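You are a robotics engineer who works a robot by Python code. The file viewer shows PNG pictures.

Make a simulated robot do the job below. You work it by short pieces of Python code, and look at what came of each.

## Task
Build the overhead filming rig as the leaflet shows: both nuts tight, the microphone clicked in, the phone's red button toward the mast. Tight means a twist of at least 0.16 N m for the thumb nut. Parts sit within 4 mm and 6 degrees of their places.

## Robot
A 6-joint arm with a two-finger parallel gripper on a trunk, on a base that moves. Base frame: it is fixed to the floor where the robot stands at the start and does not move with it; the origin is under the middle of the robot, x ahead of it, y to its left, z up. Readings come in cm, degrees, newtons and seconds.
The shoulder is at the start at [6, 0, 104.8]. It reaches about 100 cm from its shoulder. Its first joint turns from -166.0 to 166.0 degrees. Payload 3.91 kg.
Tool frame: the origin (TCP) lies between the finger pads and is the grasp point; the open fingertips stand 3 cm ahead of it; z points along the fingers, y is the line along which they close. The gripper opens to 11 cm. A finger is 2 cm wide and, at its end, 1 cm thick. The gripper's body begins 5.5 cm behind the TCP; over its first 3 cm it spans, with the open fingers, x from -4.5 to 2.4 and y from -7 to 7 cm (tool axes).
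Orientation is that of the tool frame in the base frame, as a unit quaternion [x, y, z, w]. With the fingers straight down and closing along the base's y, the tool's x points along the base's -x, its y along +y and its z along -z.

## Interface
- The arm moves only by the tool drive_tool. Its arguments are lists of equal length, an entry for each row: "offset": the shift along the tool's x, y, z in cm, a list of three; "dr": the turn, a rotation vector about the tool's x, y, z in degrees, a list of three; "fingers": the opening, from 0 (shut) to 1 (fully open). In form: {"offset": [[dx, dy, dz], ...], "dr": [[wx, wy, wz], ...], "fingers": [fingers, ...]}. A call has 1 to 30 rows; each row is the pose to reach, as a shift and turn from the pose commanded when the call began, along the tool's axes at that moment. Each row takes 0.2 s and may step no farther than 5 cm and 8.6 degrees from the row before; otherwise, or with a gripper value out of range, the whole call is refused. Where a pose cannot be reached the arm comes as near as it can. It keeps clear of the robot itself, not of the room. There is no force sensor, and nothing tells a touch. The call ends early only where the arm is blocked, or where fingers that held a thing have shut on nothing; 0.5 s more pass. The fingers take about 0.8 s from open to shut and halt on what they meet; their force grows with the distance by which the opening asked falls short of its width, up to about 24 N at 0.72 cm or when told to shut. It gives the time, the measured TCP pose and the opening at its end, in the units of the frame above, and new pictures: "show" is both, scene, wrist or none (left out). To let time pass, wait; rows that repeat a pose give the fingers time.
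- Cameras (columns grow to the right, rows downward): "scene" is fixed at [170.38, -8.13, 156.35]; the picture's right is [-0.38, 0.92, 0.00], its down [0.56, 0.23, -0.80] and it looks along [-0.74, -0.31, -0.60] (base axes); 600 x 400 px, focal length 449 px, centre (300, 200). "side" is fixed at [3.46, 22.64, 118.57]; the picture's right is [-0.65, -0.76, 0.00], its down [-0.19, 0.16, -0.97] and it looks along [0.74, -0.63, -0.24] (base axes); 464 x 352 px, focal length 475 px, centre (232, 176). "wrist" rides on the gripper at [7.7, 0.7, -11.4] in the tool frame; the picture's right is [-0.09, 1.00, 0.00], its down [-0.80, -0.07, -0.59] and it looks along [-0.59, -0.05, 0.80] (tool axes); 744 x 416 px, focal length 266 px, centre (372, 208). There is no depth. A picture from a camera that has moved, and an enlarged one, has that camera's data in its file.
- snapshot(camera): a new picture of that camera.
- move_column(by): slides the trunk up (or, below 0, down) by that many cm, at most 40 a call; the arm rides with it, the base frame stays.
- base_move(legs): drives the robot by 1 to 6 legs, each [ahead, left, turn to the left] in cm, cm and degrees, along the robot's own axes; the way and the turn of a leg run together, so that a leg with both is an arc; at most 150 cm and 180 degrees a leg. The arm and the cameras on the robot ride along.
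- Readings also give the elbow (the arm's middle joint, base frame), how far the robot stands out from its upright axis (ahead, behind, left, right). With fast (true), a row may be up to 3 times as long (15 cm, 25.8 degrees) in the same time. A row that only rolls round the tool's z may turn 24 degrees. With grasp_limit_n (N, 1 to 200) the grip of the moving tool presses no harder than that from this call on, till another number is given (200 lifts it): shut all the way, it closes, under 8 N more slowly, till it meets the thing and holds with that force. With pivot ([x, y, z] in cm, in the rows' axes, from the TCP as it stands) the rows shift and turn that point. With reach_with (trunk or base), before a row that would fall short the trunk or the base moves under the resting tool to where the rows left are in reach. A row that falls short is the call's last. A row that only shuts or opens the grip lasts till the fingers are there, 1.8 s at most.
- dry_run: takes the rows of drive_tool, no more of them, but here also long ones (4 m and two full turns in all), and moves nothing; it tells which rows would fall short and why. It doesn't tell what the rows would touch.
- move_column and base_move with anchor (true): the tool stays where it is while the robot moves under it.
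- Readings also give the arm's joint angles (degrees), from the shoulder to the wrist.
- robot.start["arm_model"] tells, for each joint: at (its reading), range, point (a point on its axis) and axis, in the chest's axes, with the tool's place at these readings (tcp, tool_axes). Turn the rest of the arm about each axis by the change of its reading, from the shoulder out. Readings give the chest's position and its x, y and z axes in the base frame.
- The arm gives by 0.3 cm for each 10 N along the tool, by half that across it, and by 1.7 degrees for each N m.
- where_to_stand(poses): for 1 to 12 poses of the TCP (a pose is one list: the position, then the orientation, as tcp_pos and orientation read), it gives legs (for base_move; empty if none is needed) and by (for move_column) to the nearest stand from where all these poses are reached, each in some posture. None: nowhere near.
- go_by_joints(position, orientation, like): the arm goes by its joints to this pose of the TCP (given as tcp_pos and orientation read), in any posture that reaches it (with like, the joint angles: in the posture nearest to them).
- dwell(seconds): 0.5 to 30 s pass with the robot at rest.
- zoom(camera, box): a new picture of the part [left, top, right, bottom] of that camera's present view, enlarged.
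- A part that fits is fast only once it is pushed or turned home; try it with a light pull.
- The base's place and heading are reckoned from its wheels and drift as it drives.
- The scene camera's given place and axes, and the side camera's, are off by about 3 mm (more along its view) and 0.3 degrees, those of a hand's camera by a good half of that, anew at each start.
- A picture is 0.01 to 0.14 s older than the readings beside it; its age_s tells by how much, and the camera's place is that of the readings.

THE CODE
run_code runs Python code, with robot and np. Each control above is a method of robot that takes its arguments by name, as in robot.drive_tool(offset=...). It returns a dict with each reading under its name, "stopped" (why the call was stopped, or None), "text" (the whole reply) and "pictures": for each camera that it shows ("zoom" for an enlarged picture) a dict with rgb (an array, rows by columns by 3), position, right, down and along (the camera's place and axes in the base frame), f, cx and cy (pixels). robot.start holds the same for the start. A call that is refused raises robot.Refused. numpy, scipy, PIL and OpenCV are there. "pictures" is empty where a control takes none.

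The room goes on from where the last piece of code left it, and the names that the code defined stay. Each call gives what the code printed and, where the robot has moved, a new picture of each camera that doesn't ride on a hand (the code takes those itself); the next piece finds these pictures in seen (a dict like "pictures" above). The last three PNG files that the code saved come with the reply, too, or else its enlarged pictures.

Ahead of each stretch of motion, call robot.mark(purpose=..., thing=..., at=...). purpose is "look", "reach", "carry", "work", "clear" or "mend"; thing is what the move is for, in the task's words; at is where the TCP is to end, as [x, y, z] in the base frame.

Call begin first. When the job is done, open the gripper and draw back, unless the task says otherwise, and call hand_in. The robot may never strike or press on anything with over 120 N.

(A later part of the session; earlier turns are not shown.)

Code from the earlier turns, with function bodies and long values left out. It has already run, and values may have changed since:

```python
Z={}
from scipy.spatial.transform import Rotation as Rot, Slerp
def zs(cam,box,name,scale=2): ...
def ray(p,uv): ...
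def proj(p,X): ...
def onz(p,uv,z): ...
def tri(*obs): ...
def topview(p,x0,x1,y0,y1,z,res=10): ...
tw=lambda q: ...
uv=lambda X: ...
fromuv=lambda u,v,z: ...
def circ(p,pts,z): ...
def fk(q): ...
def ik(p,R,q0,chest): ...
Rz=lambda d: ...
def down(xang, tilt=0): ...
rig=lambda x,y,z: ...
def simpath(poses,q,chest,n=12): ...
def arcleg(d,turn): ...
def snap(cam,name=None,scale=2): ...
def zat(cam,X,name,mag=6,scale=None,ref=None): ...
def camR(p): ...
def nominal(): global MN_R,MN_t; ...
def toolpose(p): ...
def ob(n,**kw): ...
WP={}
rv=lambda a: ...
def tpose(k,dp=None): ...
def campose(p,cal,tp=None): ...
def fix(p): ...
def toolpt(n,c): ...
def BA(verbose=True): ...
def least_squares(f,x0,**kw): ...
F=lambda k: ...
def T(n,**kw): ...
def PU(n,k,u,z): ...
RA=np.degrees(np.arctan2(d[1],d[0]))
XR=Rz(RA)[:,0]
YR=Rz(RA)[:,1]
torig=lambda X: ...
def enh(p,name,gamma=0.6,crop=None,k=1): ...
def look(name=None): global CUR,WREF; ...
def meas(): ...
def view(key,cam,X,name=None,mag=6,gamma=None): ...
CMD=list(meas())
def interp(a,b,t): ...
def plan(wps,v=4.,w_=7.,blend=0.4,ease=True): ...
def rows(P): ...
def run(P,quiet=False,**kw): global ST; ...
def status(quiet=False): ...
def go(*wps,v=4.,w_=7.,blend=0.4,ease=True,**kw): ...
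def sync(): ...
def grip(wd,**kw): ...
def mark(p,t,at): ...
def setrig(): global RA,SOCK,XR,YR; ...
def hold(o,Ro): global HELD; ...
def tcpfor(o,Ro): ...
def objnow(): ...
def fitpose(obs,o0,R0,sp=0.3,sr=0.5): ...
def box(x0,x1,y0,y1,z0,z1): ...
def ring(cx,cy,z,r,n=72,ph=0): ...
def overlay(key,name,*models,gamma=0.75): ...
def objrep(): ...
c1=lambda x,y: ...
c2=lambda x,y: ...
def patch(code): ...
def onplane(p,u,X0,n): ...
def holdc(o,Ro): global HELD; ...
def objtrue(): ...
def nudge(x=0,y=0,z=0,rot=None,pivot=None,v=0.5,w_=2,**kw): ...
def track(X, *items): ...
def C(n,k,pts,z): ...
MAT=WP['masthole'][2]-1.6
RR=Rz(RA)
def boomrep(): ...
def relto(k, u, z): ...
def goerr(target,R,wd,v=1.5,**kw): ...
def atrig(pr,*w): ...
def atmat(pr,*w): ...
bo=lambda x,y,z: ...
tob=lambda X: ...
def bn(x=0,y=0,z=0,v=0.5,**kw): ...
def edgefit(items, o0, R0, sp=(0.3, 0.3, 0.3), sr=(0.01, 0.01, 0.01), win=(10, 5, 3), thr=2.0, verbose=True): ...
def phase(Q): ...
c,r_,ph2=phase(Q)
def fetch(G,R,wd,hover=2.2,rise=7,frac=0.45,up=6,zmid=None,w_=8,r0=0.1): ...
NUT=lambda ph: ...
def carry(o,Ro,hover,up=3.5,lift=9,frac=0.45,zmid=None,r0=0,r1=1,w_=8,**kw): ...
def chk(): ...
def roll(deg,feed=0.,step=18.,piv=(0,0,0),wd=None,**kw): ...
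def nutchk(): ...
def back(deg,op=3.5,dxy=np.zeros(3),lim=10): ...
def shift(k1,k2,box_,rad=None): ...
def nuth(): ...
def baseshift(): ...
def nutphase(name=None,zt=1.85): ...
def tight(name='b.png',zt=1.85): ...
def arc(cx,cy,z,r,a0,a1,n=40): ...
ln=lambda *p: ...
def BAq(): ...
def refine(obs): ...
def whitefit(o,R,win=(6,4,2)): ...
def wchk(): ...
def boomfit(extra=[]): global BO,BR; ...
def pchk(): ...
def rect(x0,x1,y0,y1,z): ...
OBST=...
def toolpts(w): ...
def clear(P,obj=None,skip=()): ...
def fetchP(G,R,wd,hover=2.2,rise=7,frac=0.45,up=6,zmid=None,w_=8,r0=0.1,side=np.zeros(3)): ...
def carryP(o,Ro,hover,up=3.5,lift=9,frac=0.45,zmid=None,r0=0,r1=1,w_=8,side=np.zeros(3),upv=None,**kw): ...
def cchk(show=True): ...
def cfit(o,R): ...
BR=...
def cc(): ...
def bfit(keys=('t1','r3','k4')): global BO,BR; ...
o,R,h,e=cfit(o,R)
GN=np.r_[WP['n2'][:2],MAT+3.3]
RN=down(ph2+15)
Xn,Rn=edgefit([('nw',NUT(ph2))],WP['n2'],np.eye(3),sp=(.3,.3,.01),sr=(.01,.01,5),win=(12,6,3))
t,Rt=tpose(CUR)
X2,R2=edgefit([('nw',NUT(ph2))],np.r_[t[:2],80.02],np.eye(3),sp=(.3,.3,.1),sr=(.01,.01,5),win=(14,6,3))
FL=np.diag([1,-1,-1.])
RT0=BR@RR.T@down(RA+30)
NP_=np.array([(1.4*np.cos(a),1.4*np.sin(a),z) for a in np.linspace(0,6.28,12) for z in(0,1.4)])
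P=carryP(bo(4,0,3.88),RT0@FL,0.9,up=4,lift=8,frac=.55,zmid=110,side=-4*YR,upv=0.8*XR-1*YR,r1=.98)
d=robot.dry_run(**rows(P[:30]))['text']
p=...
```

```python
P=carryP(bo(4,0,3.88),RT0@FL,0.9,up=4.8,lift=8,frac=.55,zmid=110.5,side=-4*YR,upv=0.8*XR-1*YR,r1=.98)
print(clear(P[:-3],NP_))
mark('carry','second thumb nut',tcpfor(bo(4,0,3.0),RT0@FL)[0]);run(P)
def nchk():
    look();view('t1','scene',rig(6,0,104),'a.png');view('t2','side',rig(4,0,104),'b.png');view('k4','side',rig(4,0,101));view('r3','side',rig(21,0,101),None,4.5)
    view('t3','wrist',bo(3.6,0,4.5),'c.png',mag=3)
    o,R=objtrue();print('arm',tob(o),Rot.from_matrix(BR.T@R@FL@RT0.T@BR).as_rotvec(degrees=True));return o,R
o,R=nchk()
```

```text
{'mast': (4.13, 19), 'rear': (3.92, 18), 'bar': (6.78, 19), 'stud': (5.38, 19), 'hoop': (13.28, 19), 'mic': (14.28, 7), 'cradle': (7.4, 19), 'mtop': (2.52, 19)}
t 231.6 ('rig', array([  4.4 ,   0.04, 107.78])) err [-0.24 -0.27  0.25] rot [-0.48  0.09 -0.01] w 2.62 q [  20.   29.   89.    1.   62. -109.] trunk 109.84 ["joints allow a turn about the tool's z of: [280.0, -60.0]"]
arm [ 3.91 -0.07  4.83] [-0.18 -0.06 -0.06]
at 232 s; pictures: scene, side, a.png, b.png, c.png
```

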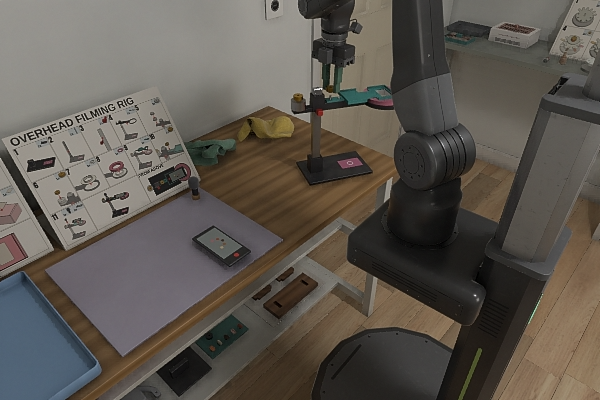

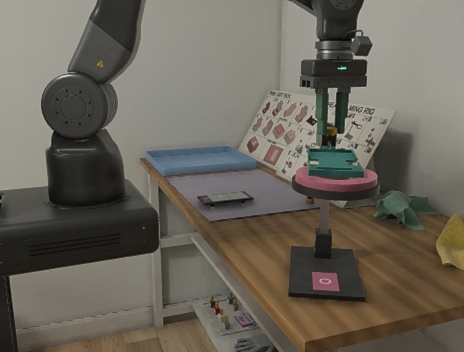

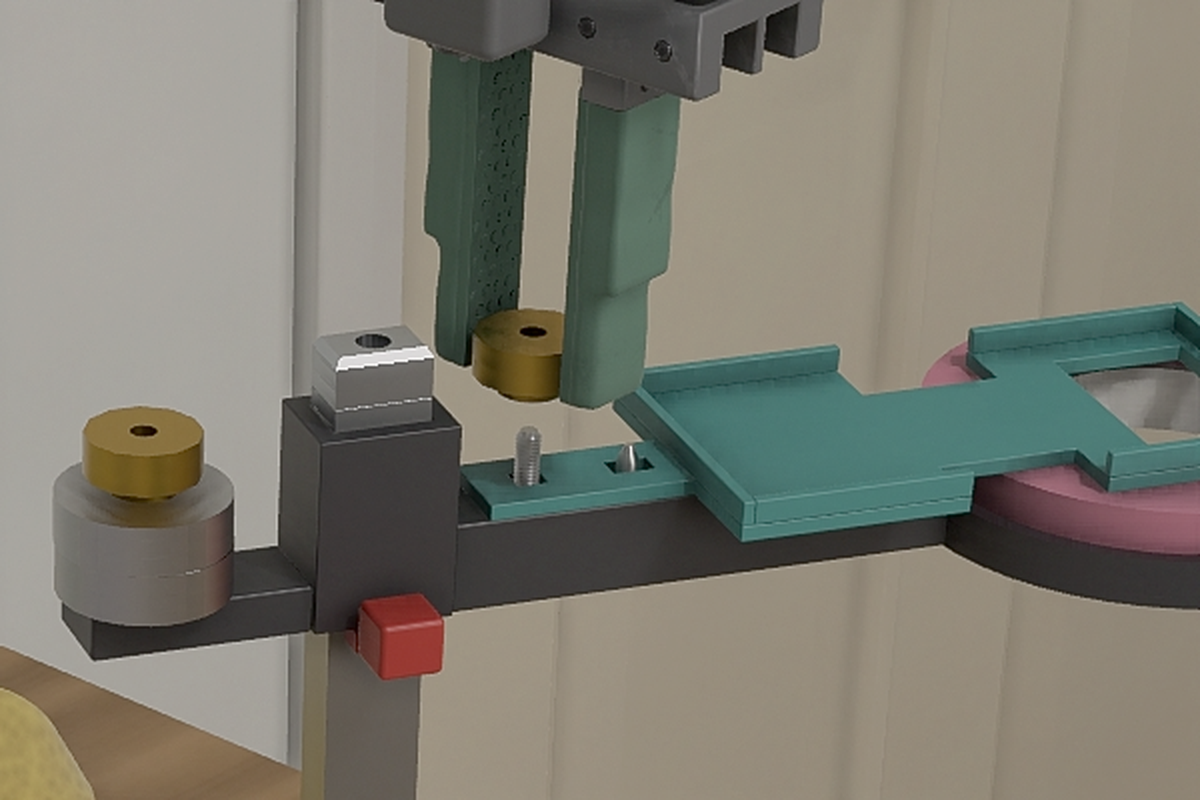

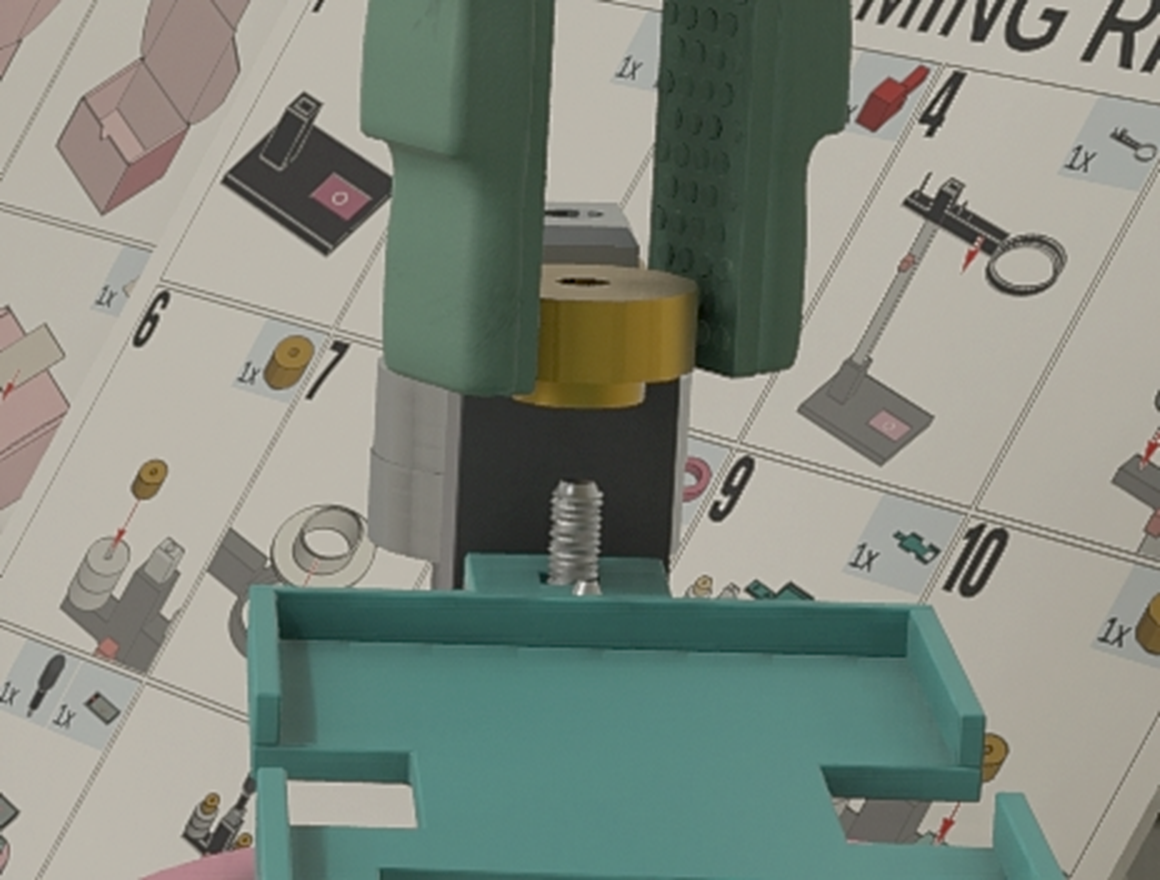

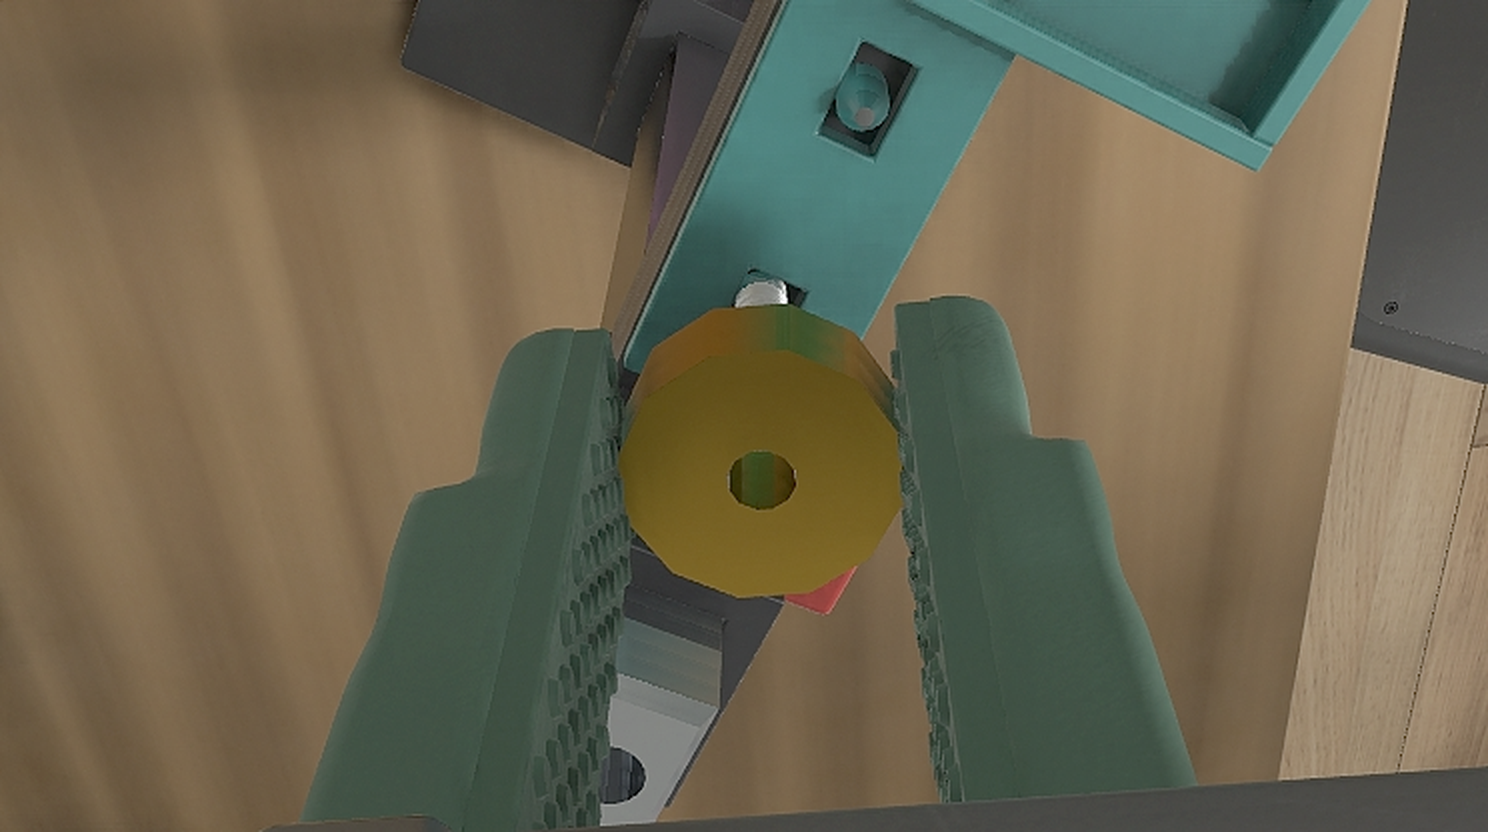

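```python
ST_=T('stud',t1=(529.5,428.5),t2=(578.5,482.5));print(tob(ST_))
N_=T('nut hole',t1=(533,331.5),t2=(583,282));print(tob(N_))
enh(Z['t1'],'a.png',.7,(440,290,640,510),5);enh(Z['t2'],'b.png',.7,(480,240,720,600),3)
Z['n1a']=Z['t1'];Z['n2a']=Z['t2']
```

```text
stud xyz [ 57.99 -46.06 103.53] uv [ 70.43 -22.9  103.53] rig [  4.23   0.   103.53] [0.02 0.02]
[ 4.01 -0.    3.84]
nut hole xyz [ 58.09 -46.05 105.98] uv [ 70.51 -22.86 105.98] rig [  4.18  -0.08 105.98] [0.01 0.01]
[ 3.91 -0.08  6.29]
at 232 s; pictures: a.png, b.png
```

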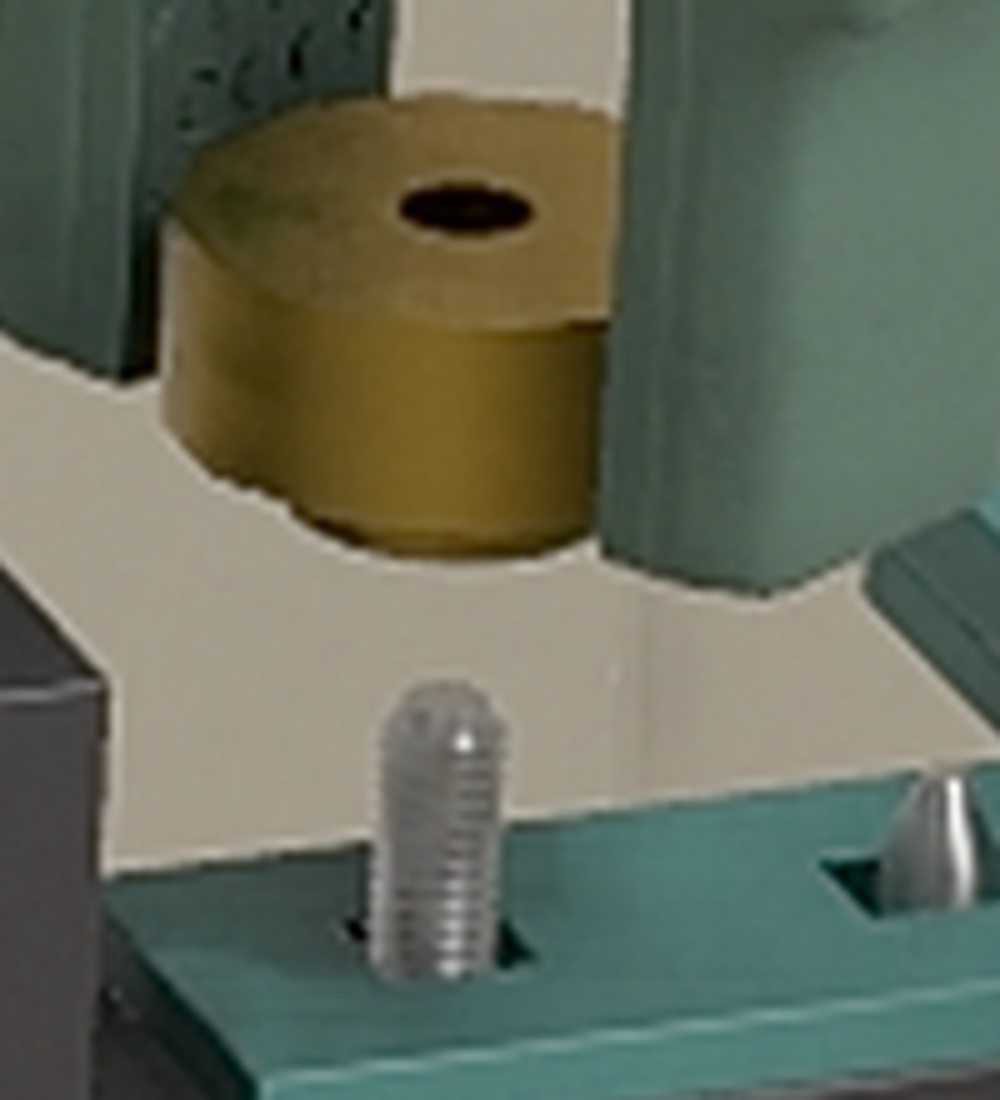

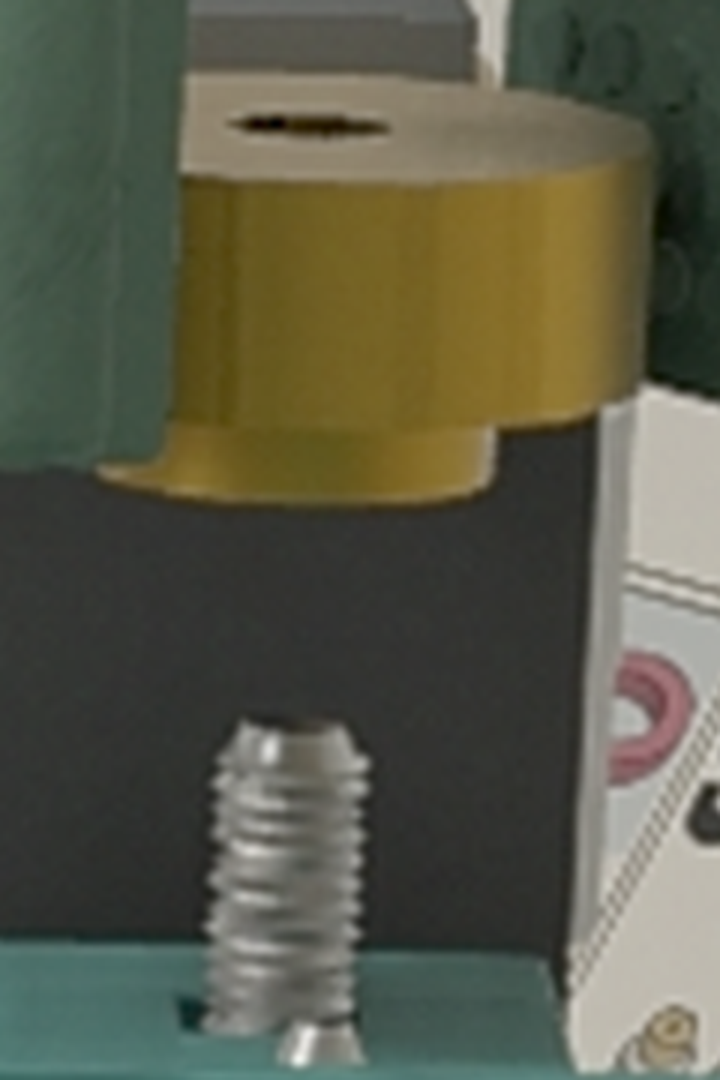

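```python
bn(0.06,0.05,-0.9,v=.35)
def ntr():
    nchk();d=track(N_,('n1a','t1',(478,312,556,385)),('n2a','t2',(545,268,695,378)));e=tob(N_+RR@d)-[4.01,0,1.4];print('nut bottom rel stud axis',e);return e
e=ntr()
```

```text
t 233.0 ('rig', array([  4.47,   0.16, 106.88])) err [-0.22 -0.2   0.25] rot [-0.34  0.13 -0.11] w 2.62 q [  20.   30.   90.    1.   60. -109.] trunk 109.84 ["joints allow a turn about the tool's z of: [280.0, -60.0]"]
arm [3.99 0.05 3.93] [-0.04 -0.02 -0.16]
   t1 [-0.71 40.71] 0.95
   t2 [-0.29 85.07] 0.9
  moved [0.048, 0.049, -1.032] res [ 0.08  0.33  0.09 -0.16]
nut bottom rel stud axis [-0.03 -0.03  3.86]
at 233 s; pictures: scene, side, a.png, b.png, c.png
```

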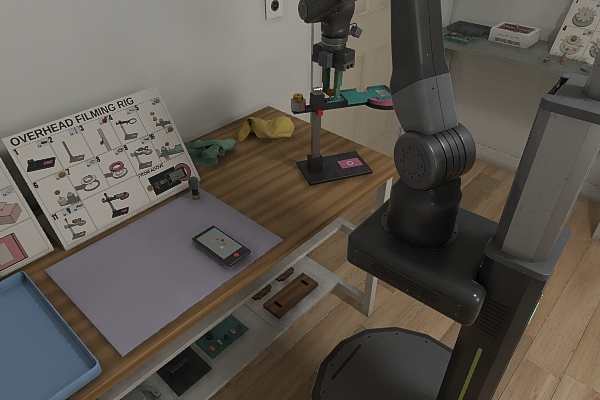

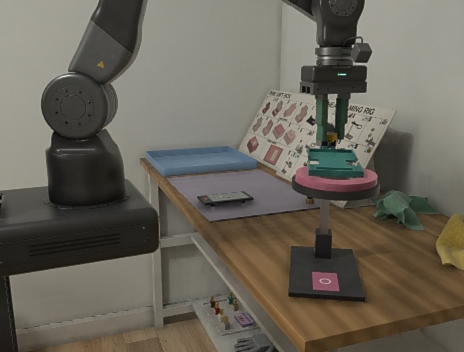

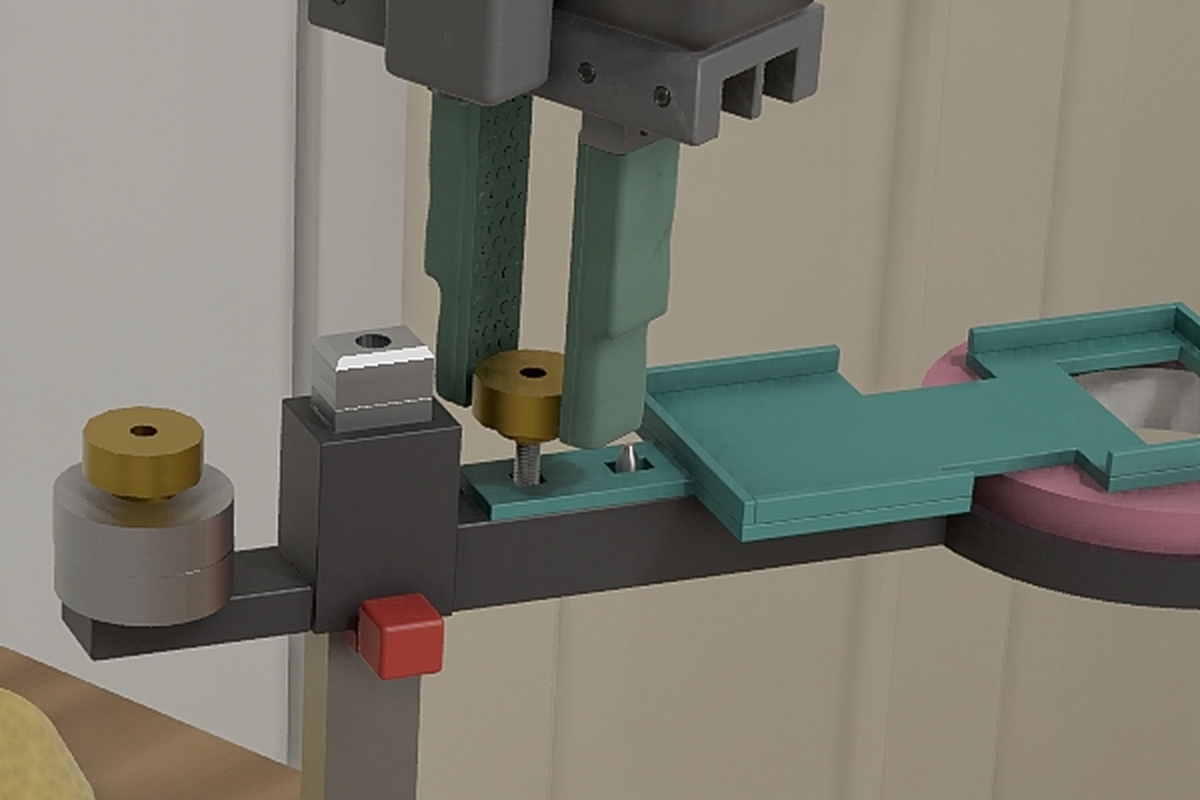

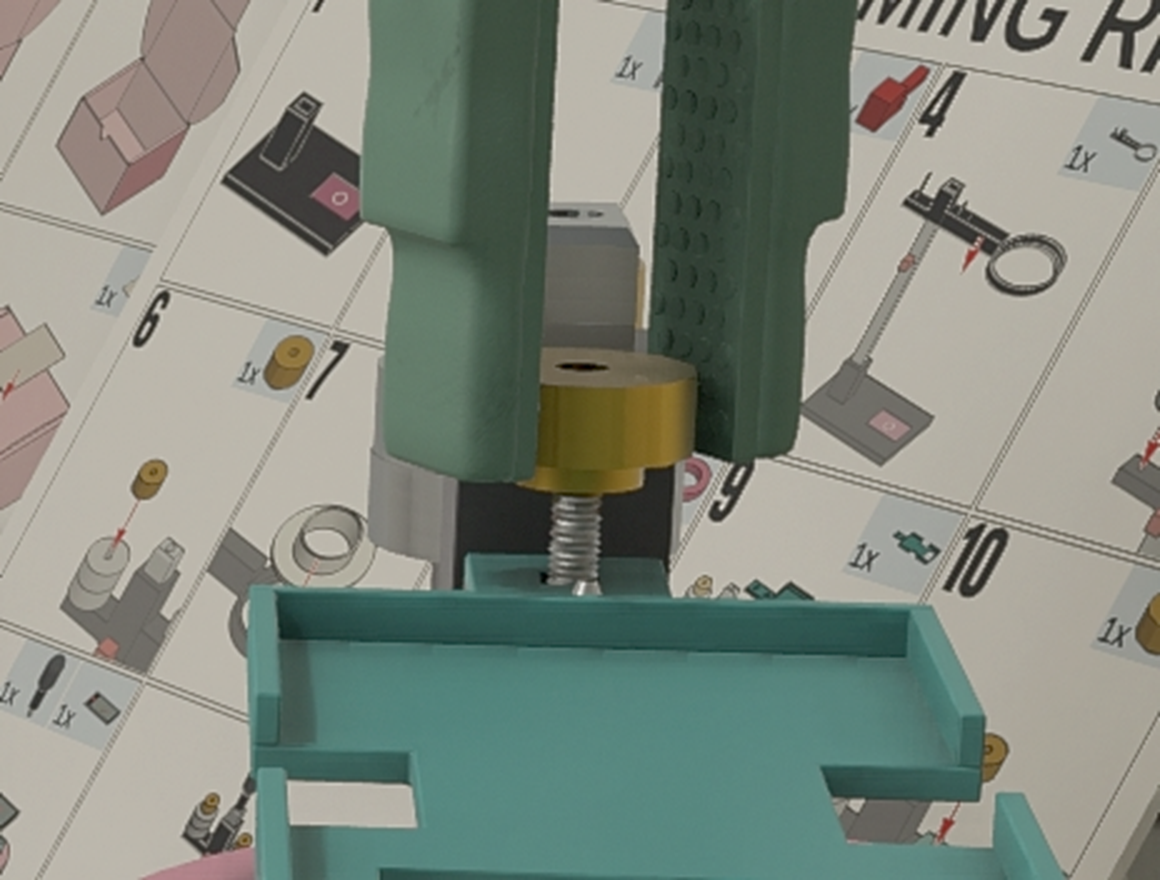

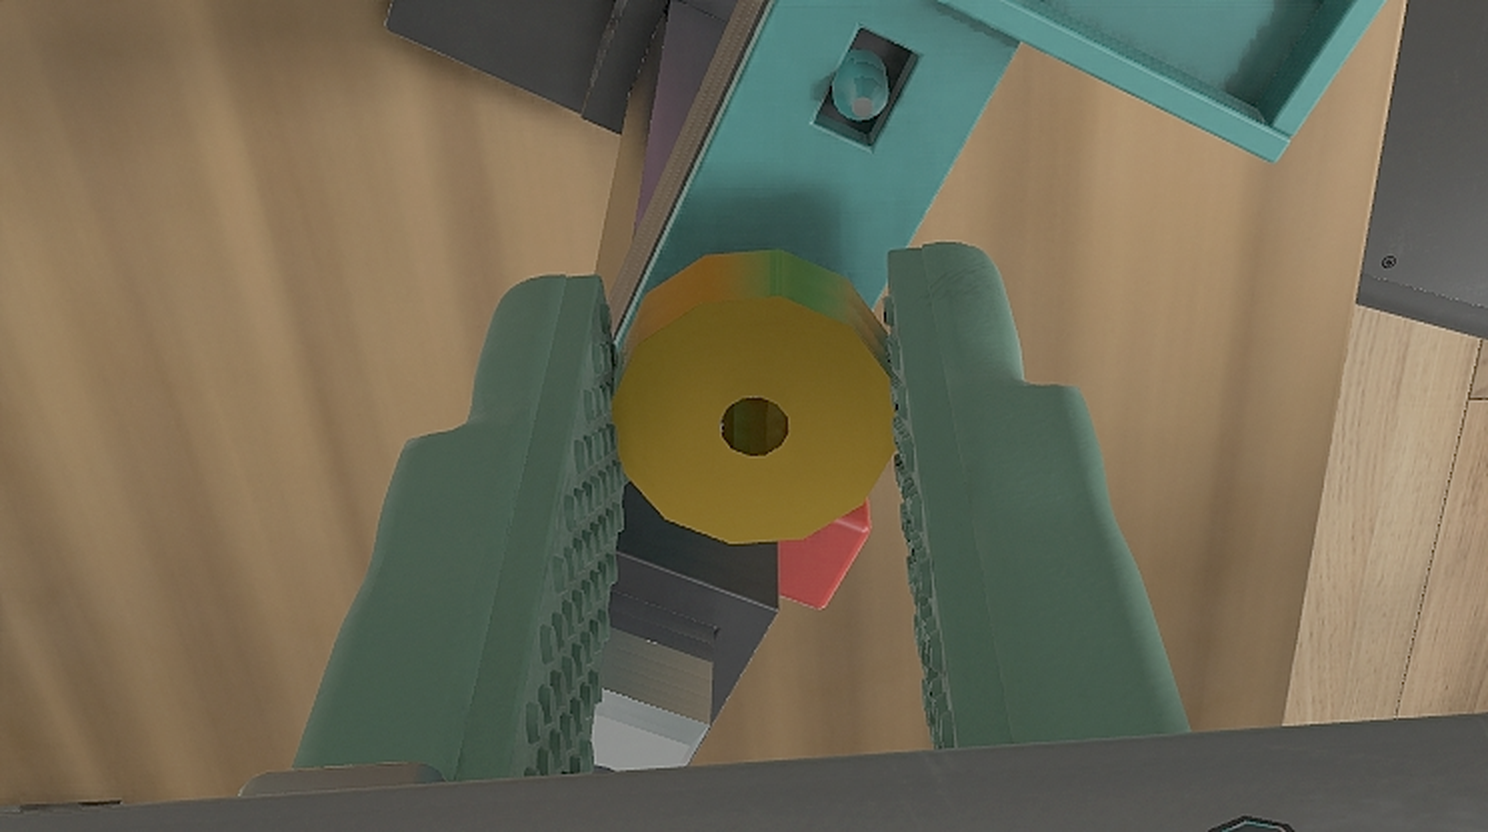

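```python
bn(0.02,0.02,-0.85,v=.3)
e=ntr();print(shift('n2a','t2',(260,590,930,650),40))
```

```text
t 234.4 ('rig', array([  4.49,   0.19, 106.06])) err [-0.2  -0.2   0.28] rot [-0.42  0.24 -0.08] w 2.62 q [  20.   31.   90.    1.   59. -110.] trunk 109.83 ["joints allow a turn about the tool's z of: [280.0, -60.0]"]
arm [4.02 0.08 3.11] [-0.12  0.08 -0.14]
   t1 [-2.9  70.51] 0.94
   t2 [  7.57 150.03] 0.73
  moved [0.081, 0.182, -1.821] res [ 0.08  0.32  0.08 -0.16]
nut bottom rel stud axis [0.02 0.1  3.07]
(array([7.58, 1.22]), 0.94)
at 234 s; pictures: scene, side, a.png, b.png, c.png
```

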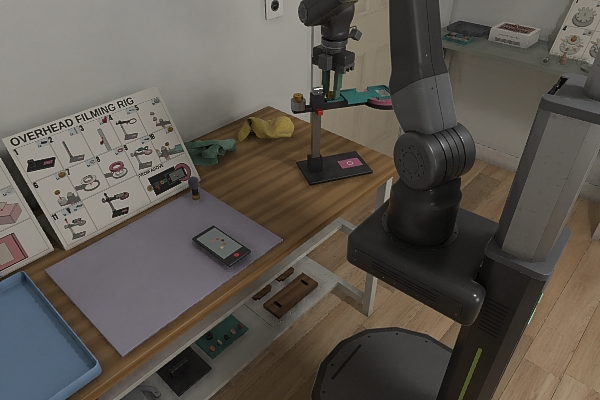

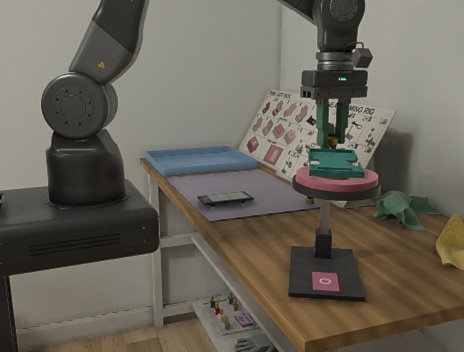

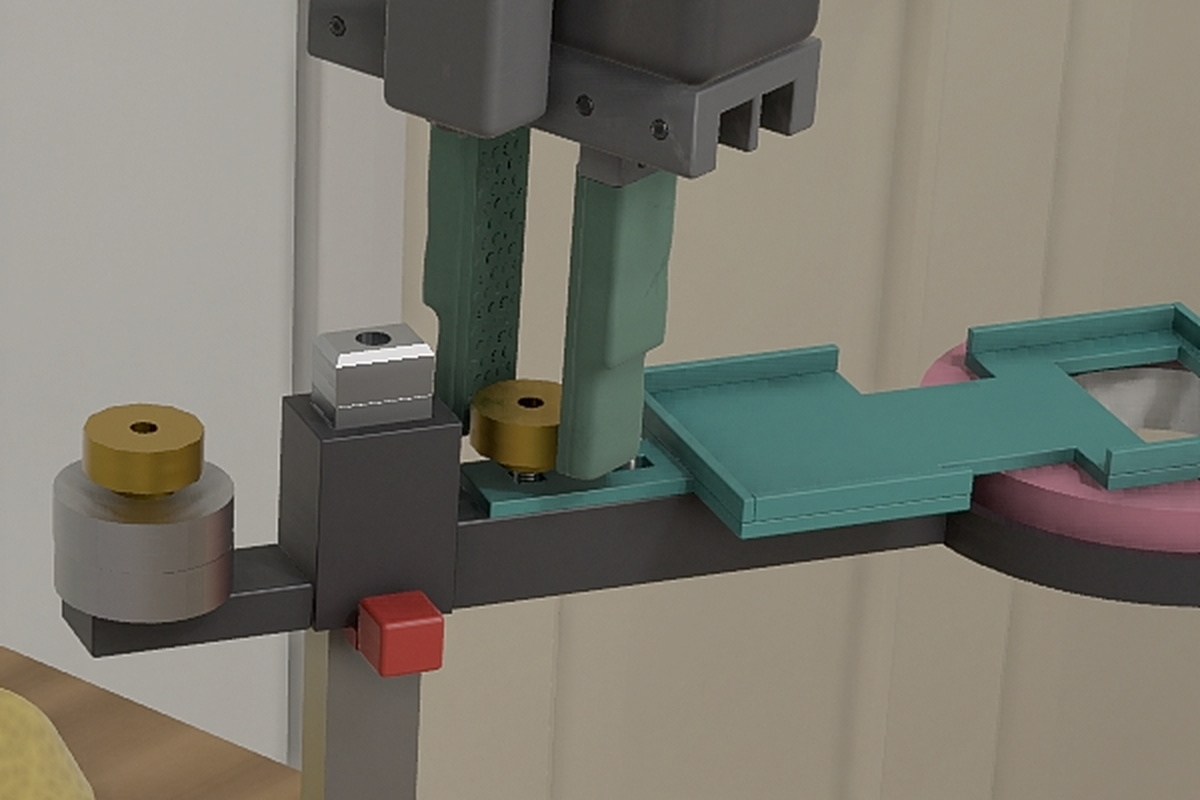

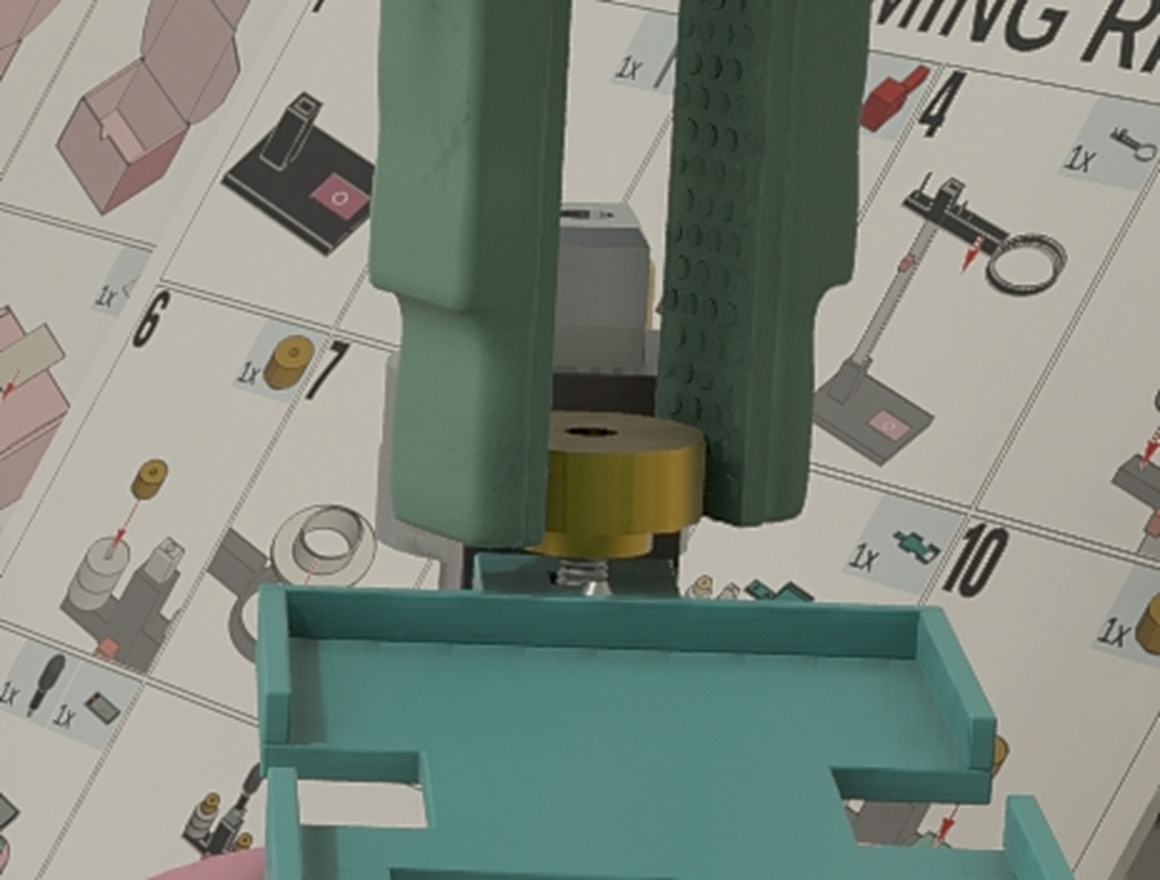

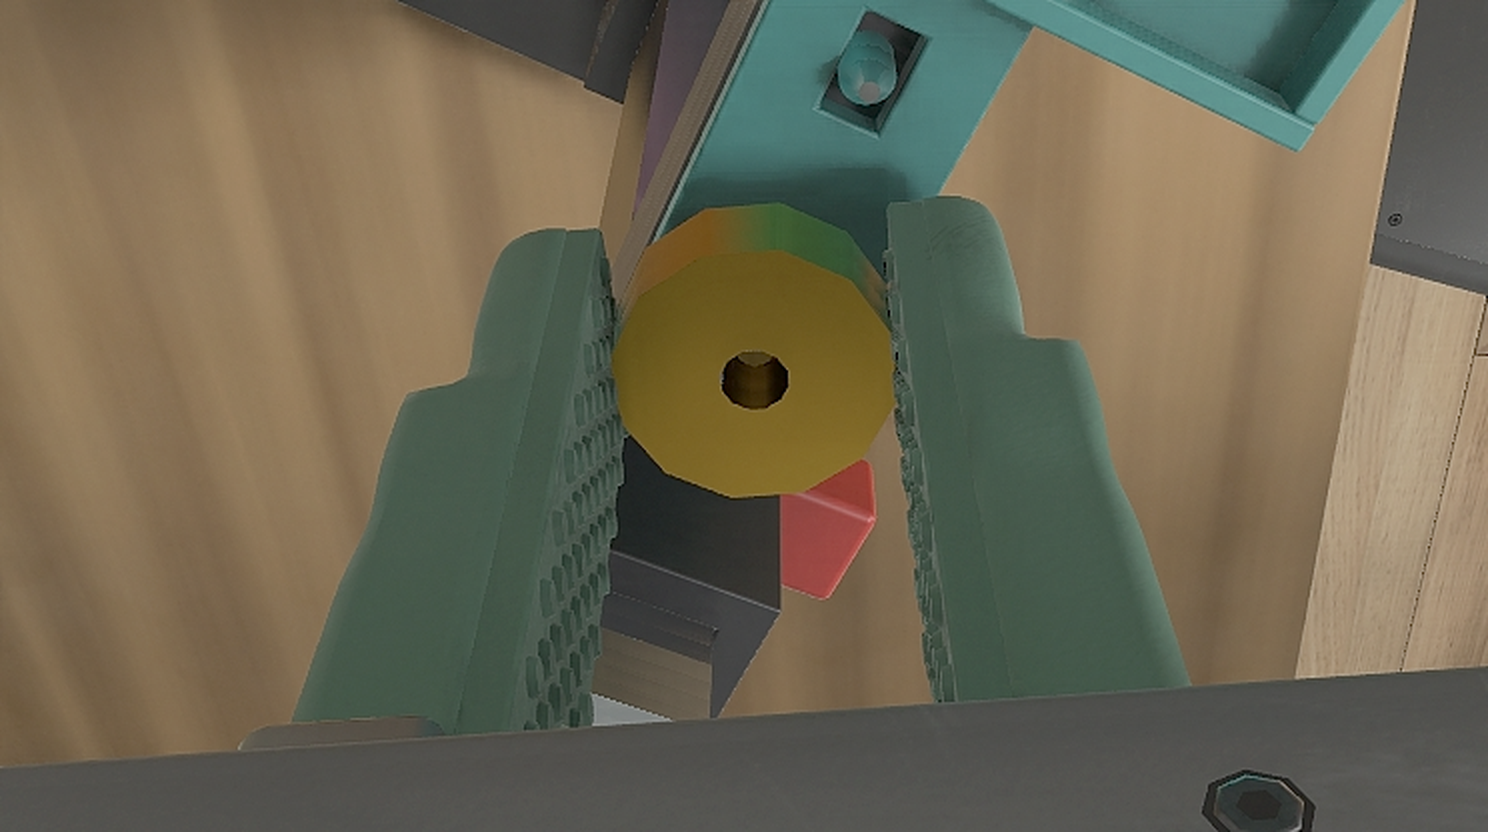

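```python
mark('work','second thumb nut',CMD[0]-[0,0,.2])
bn(0,-0.07,-0.17,v=.3)
roll(60,feed=0.02,piv=(-.21,0,0));TURN=60
nchk();print(shift('n2a','t2',(260,590,930,650),40));print(nutphase(None,1.87))
```

```text
t 235.0 ('rig', array([  4.5 ,   0.15, 106.04])) err [-0.19 -0.17  0.43] rot [-0.32  0.24 -0.1 ] w 2.62 q [  20.   31.   90.    1.   59. -109.] trunk 109.85 ["joints allow a turn about the tool's z of: [280.0, -60.0]"]
t 236.4 ('rig', array([  4.48,  -0.2 , 106.02])) err [-0.2  -0.31  0.43] rot [ 0.05  0.08 -0.16] w 2.62 q [ 20.  30.  91.   1.  58. -49.] trunk 109.83 ["joints allow a turn about the tool's z of: [220.0, -120.0]"]
arm [ 4.03 -0.08  3.07] [  0.35   0.12 -60.2 ]
(array([-1.04,  2.97]), 0.97)
(np.float64(-0.4), 0.016, array([-0.22,  0.  ,  1.87]))
at 236 s; pictures: scene, side, a.png, b.png, c.png
```

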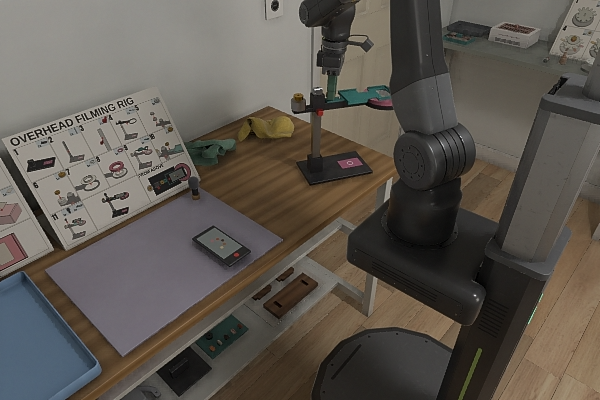

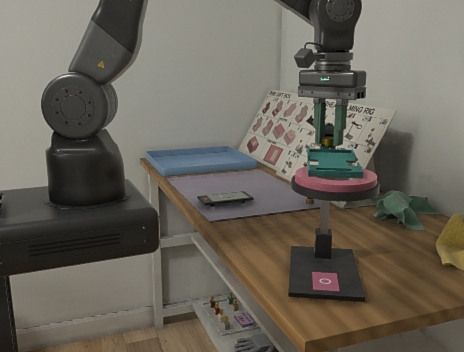

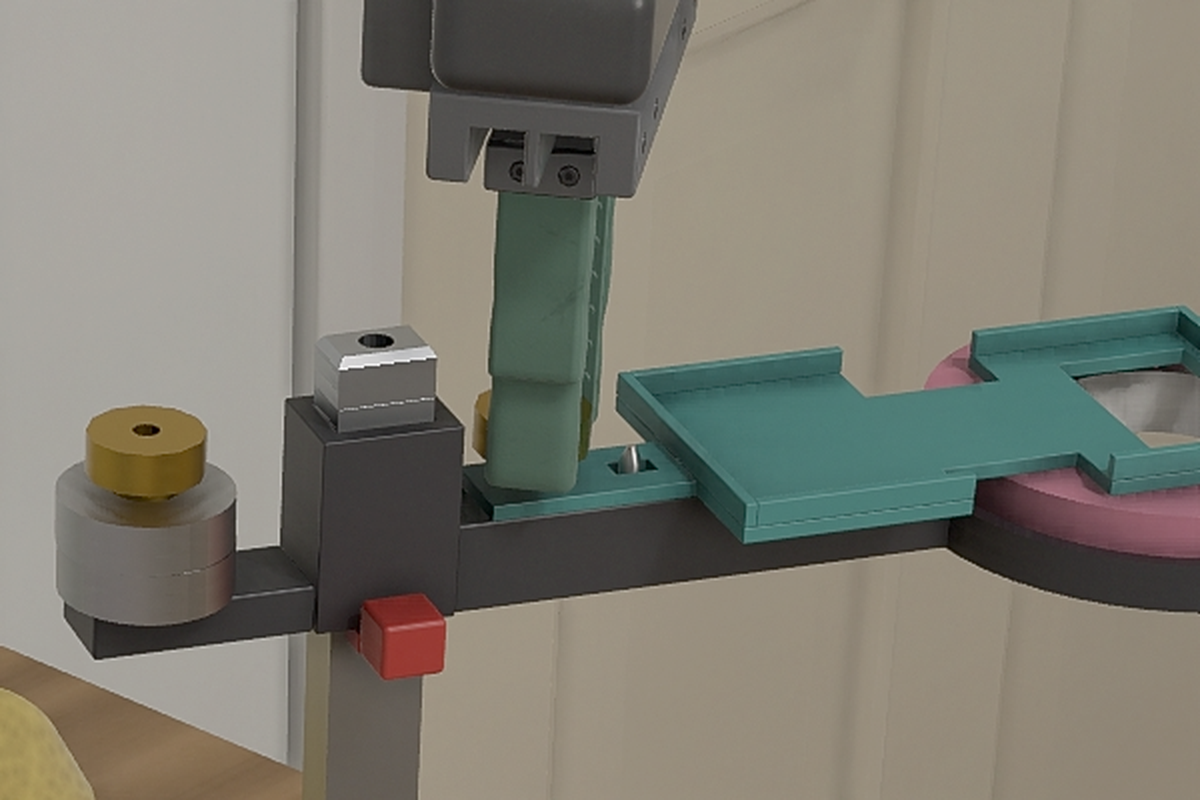

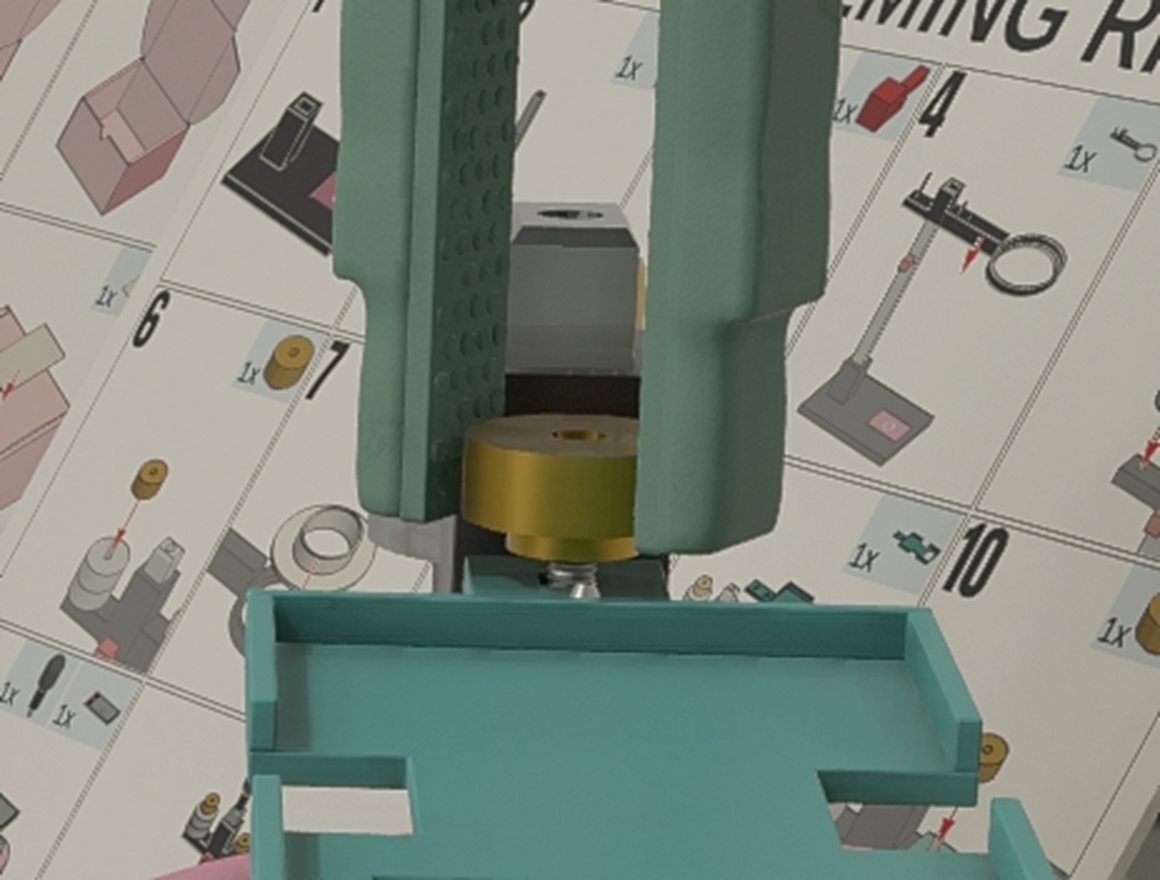

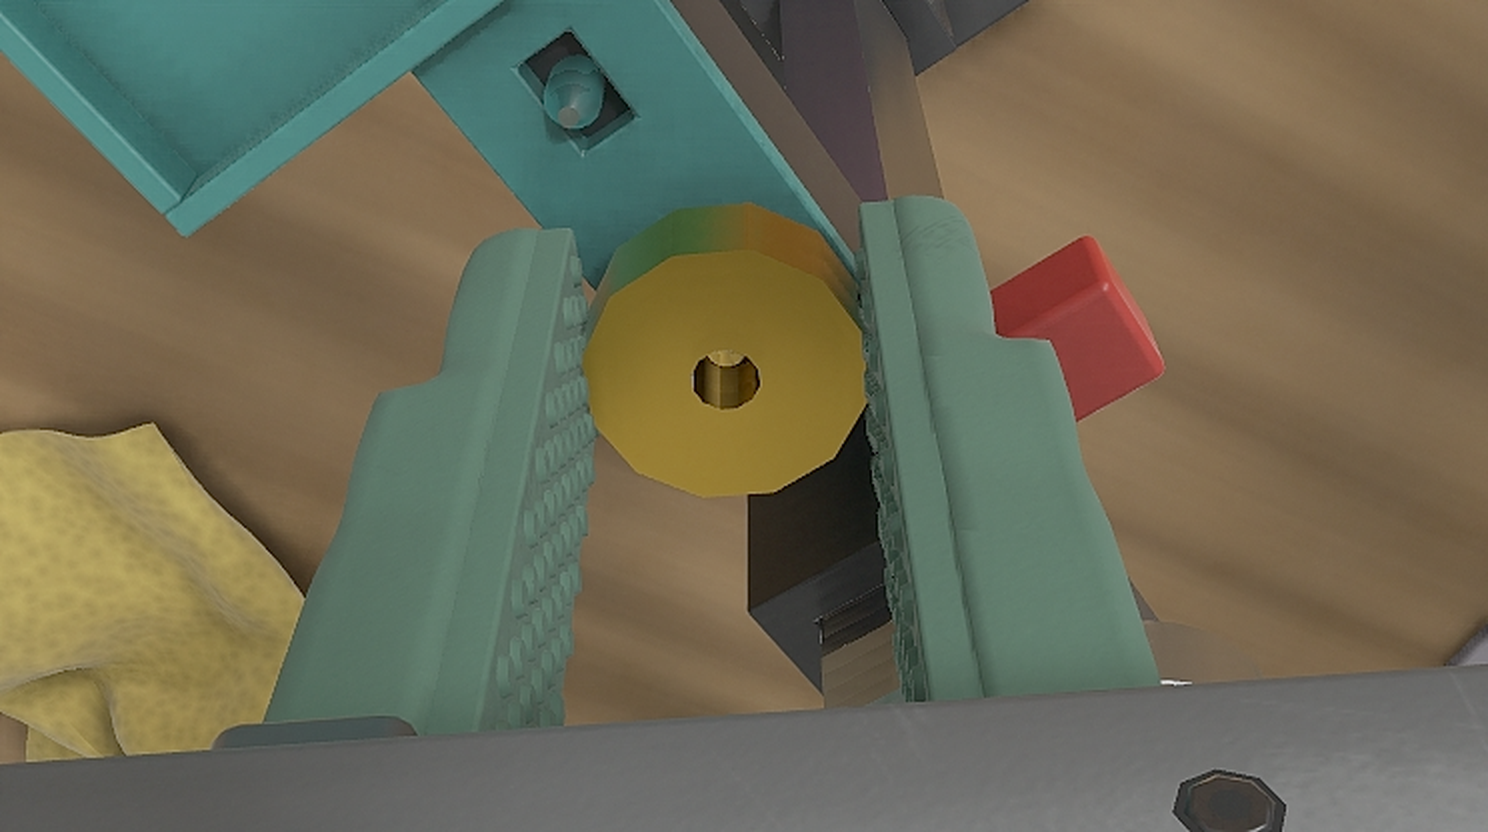

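```python
grip(3.2,quiet=True)
A0=CMD[0]+CMD[1]@[-.21,0,0];ZU=-CMD[1][:,2];Rb=CMD[1].copy()
ZC=0.18+1.13   # commanded rise at which the tips just touch the nut's top
P=[(CMD[0]+ZU*.7,Rb,3.2),(CMD[0]+ZU*1.6,Rb@Rz(-4),3.2),(A0+ZU*1.8,Rb@Rz(-14),3.2)]+[(A0+ZU*z,Rb@Rz(-a),1.4) for a,z in((28,1.8),(44,1.8),(60,1.8),(78,1.8),(96,1.75),(110,1.65),(118,1.55))]
run(P)
nchk();t,Rt=tpose(CUR);print('tips',tob(t+Rt@[0,0,3]))
```

```text
Traceback (most recent call last):
  File "code107", line 5, in <module>
    run(P)
    ~~~^^^
  File "code20", line 43, in run
    Q=P[i:i+30];ST=robot.drive_tool(**rows(Q),**kw)
                   ~~~~~~~~~~~~~~~~^^^^^^^^^^^^^^^^
Refused: row 3 steps farther than a row can; nothing moved
at 237 s; pictures: scene, side
```

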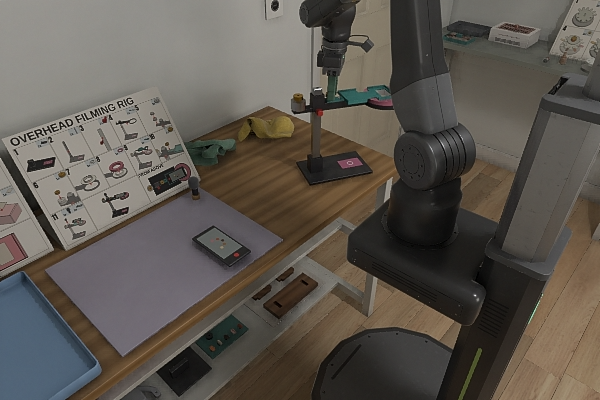

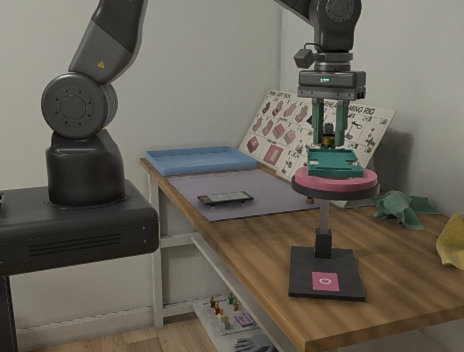

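```python
P=[(CMD[0]+ZU*.7,Rb,3.2),(CMD[0]+ZU*1.55,Rb@Rz(-4),3.2),(A0+ZU*1.75,Rb@Rz(-12),3.2)]+[(A0+ZU*1.75,Rb@Rz(-a),1.4) for a in(26,42,58,76,95,110,118)]
run(P)
nchk();t,Rt=tpose(CUR);print('tips',tob(t+Rt@[0,0,3]))
```

```text
t 239.6 ('rig', array([  4.49,  -0.14, 107.44])) err [-0.04 -0.34  0.1 ] rot [-0.04 -0.26  0.04] w 1.45 q [  20.   29.   90.    1.   60. -167.] trunk 109.84 ["joints allow a turn about the tool's z of: [340.0, 0.0]"]
arm [ 4.2  -0.33  4.49] [ 0.03 -0.51 58.  ]
tips [ 4.21 -0.12  4.76]
at 240 s; pictures: scene, side, a.png, b.png, c.png
```

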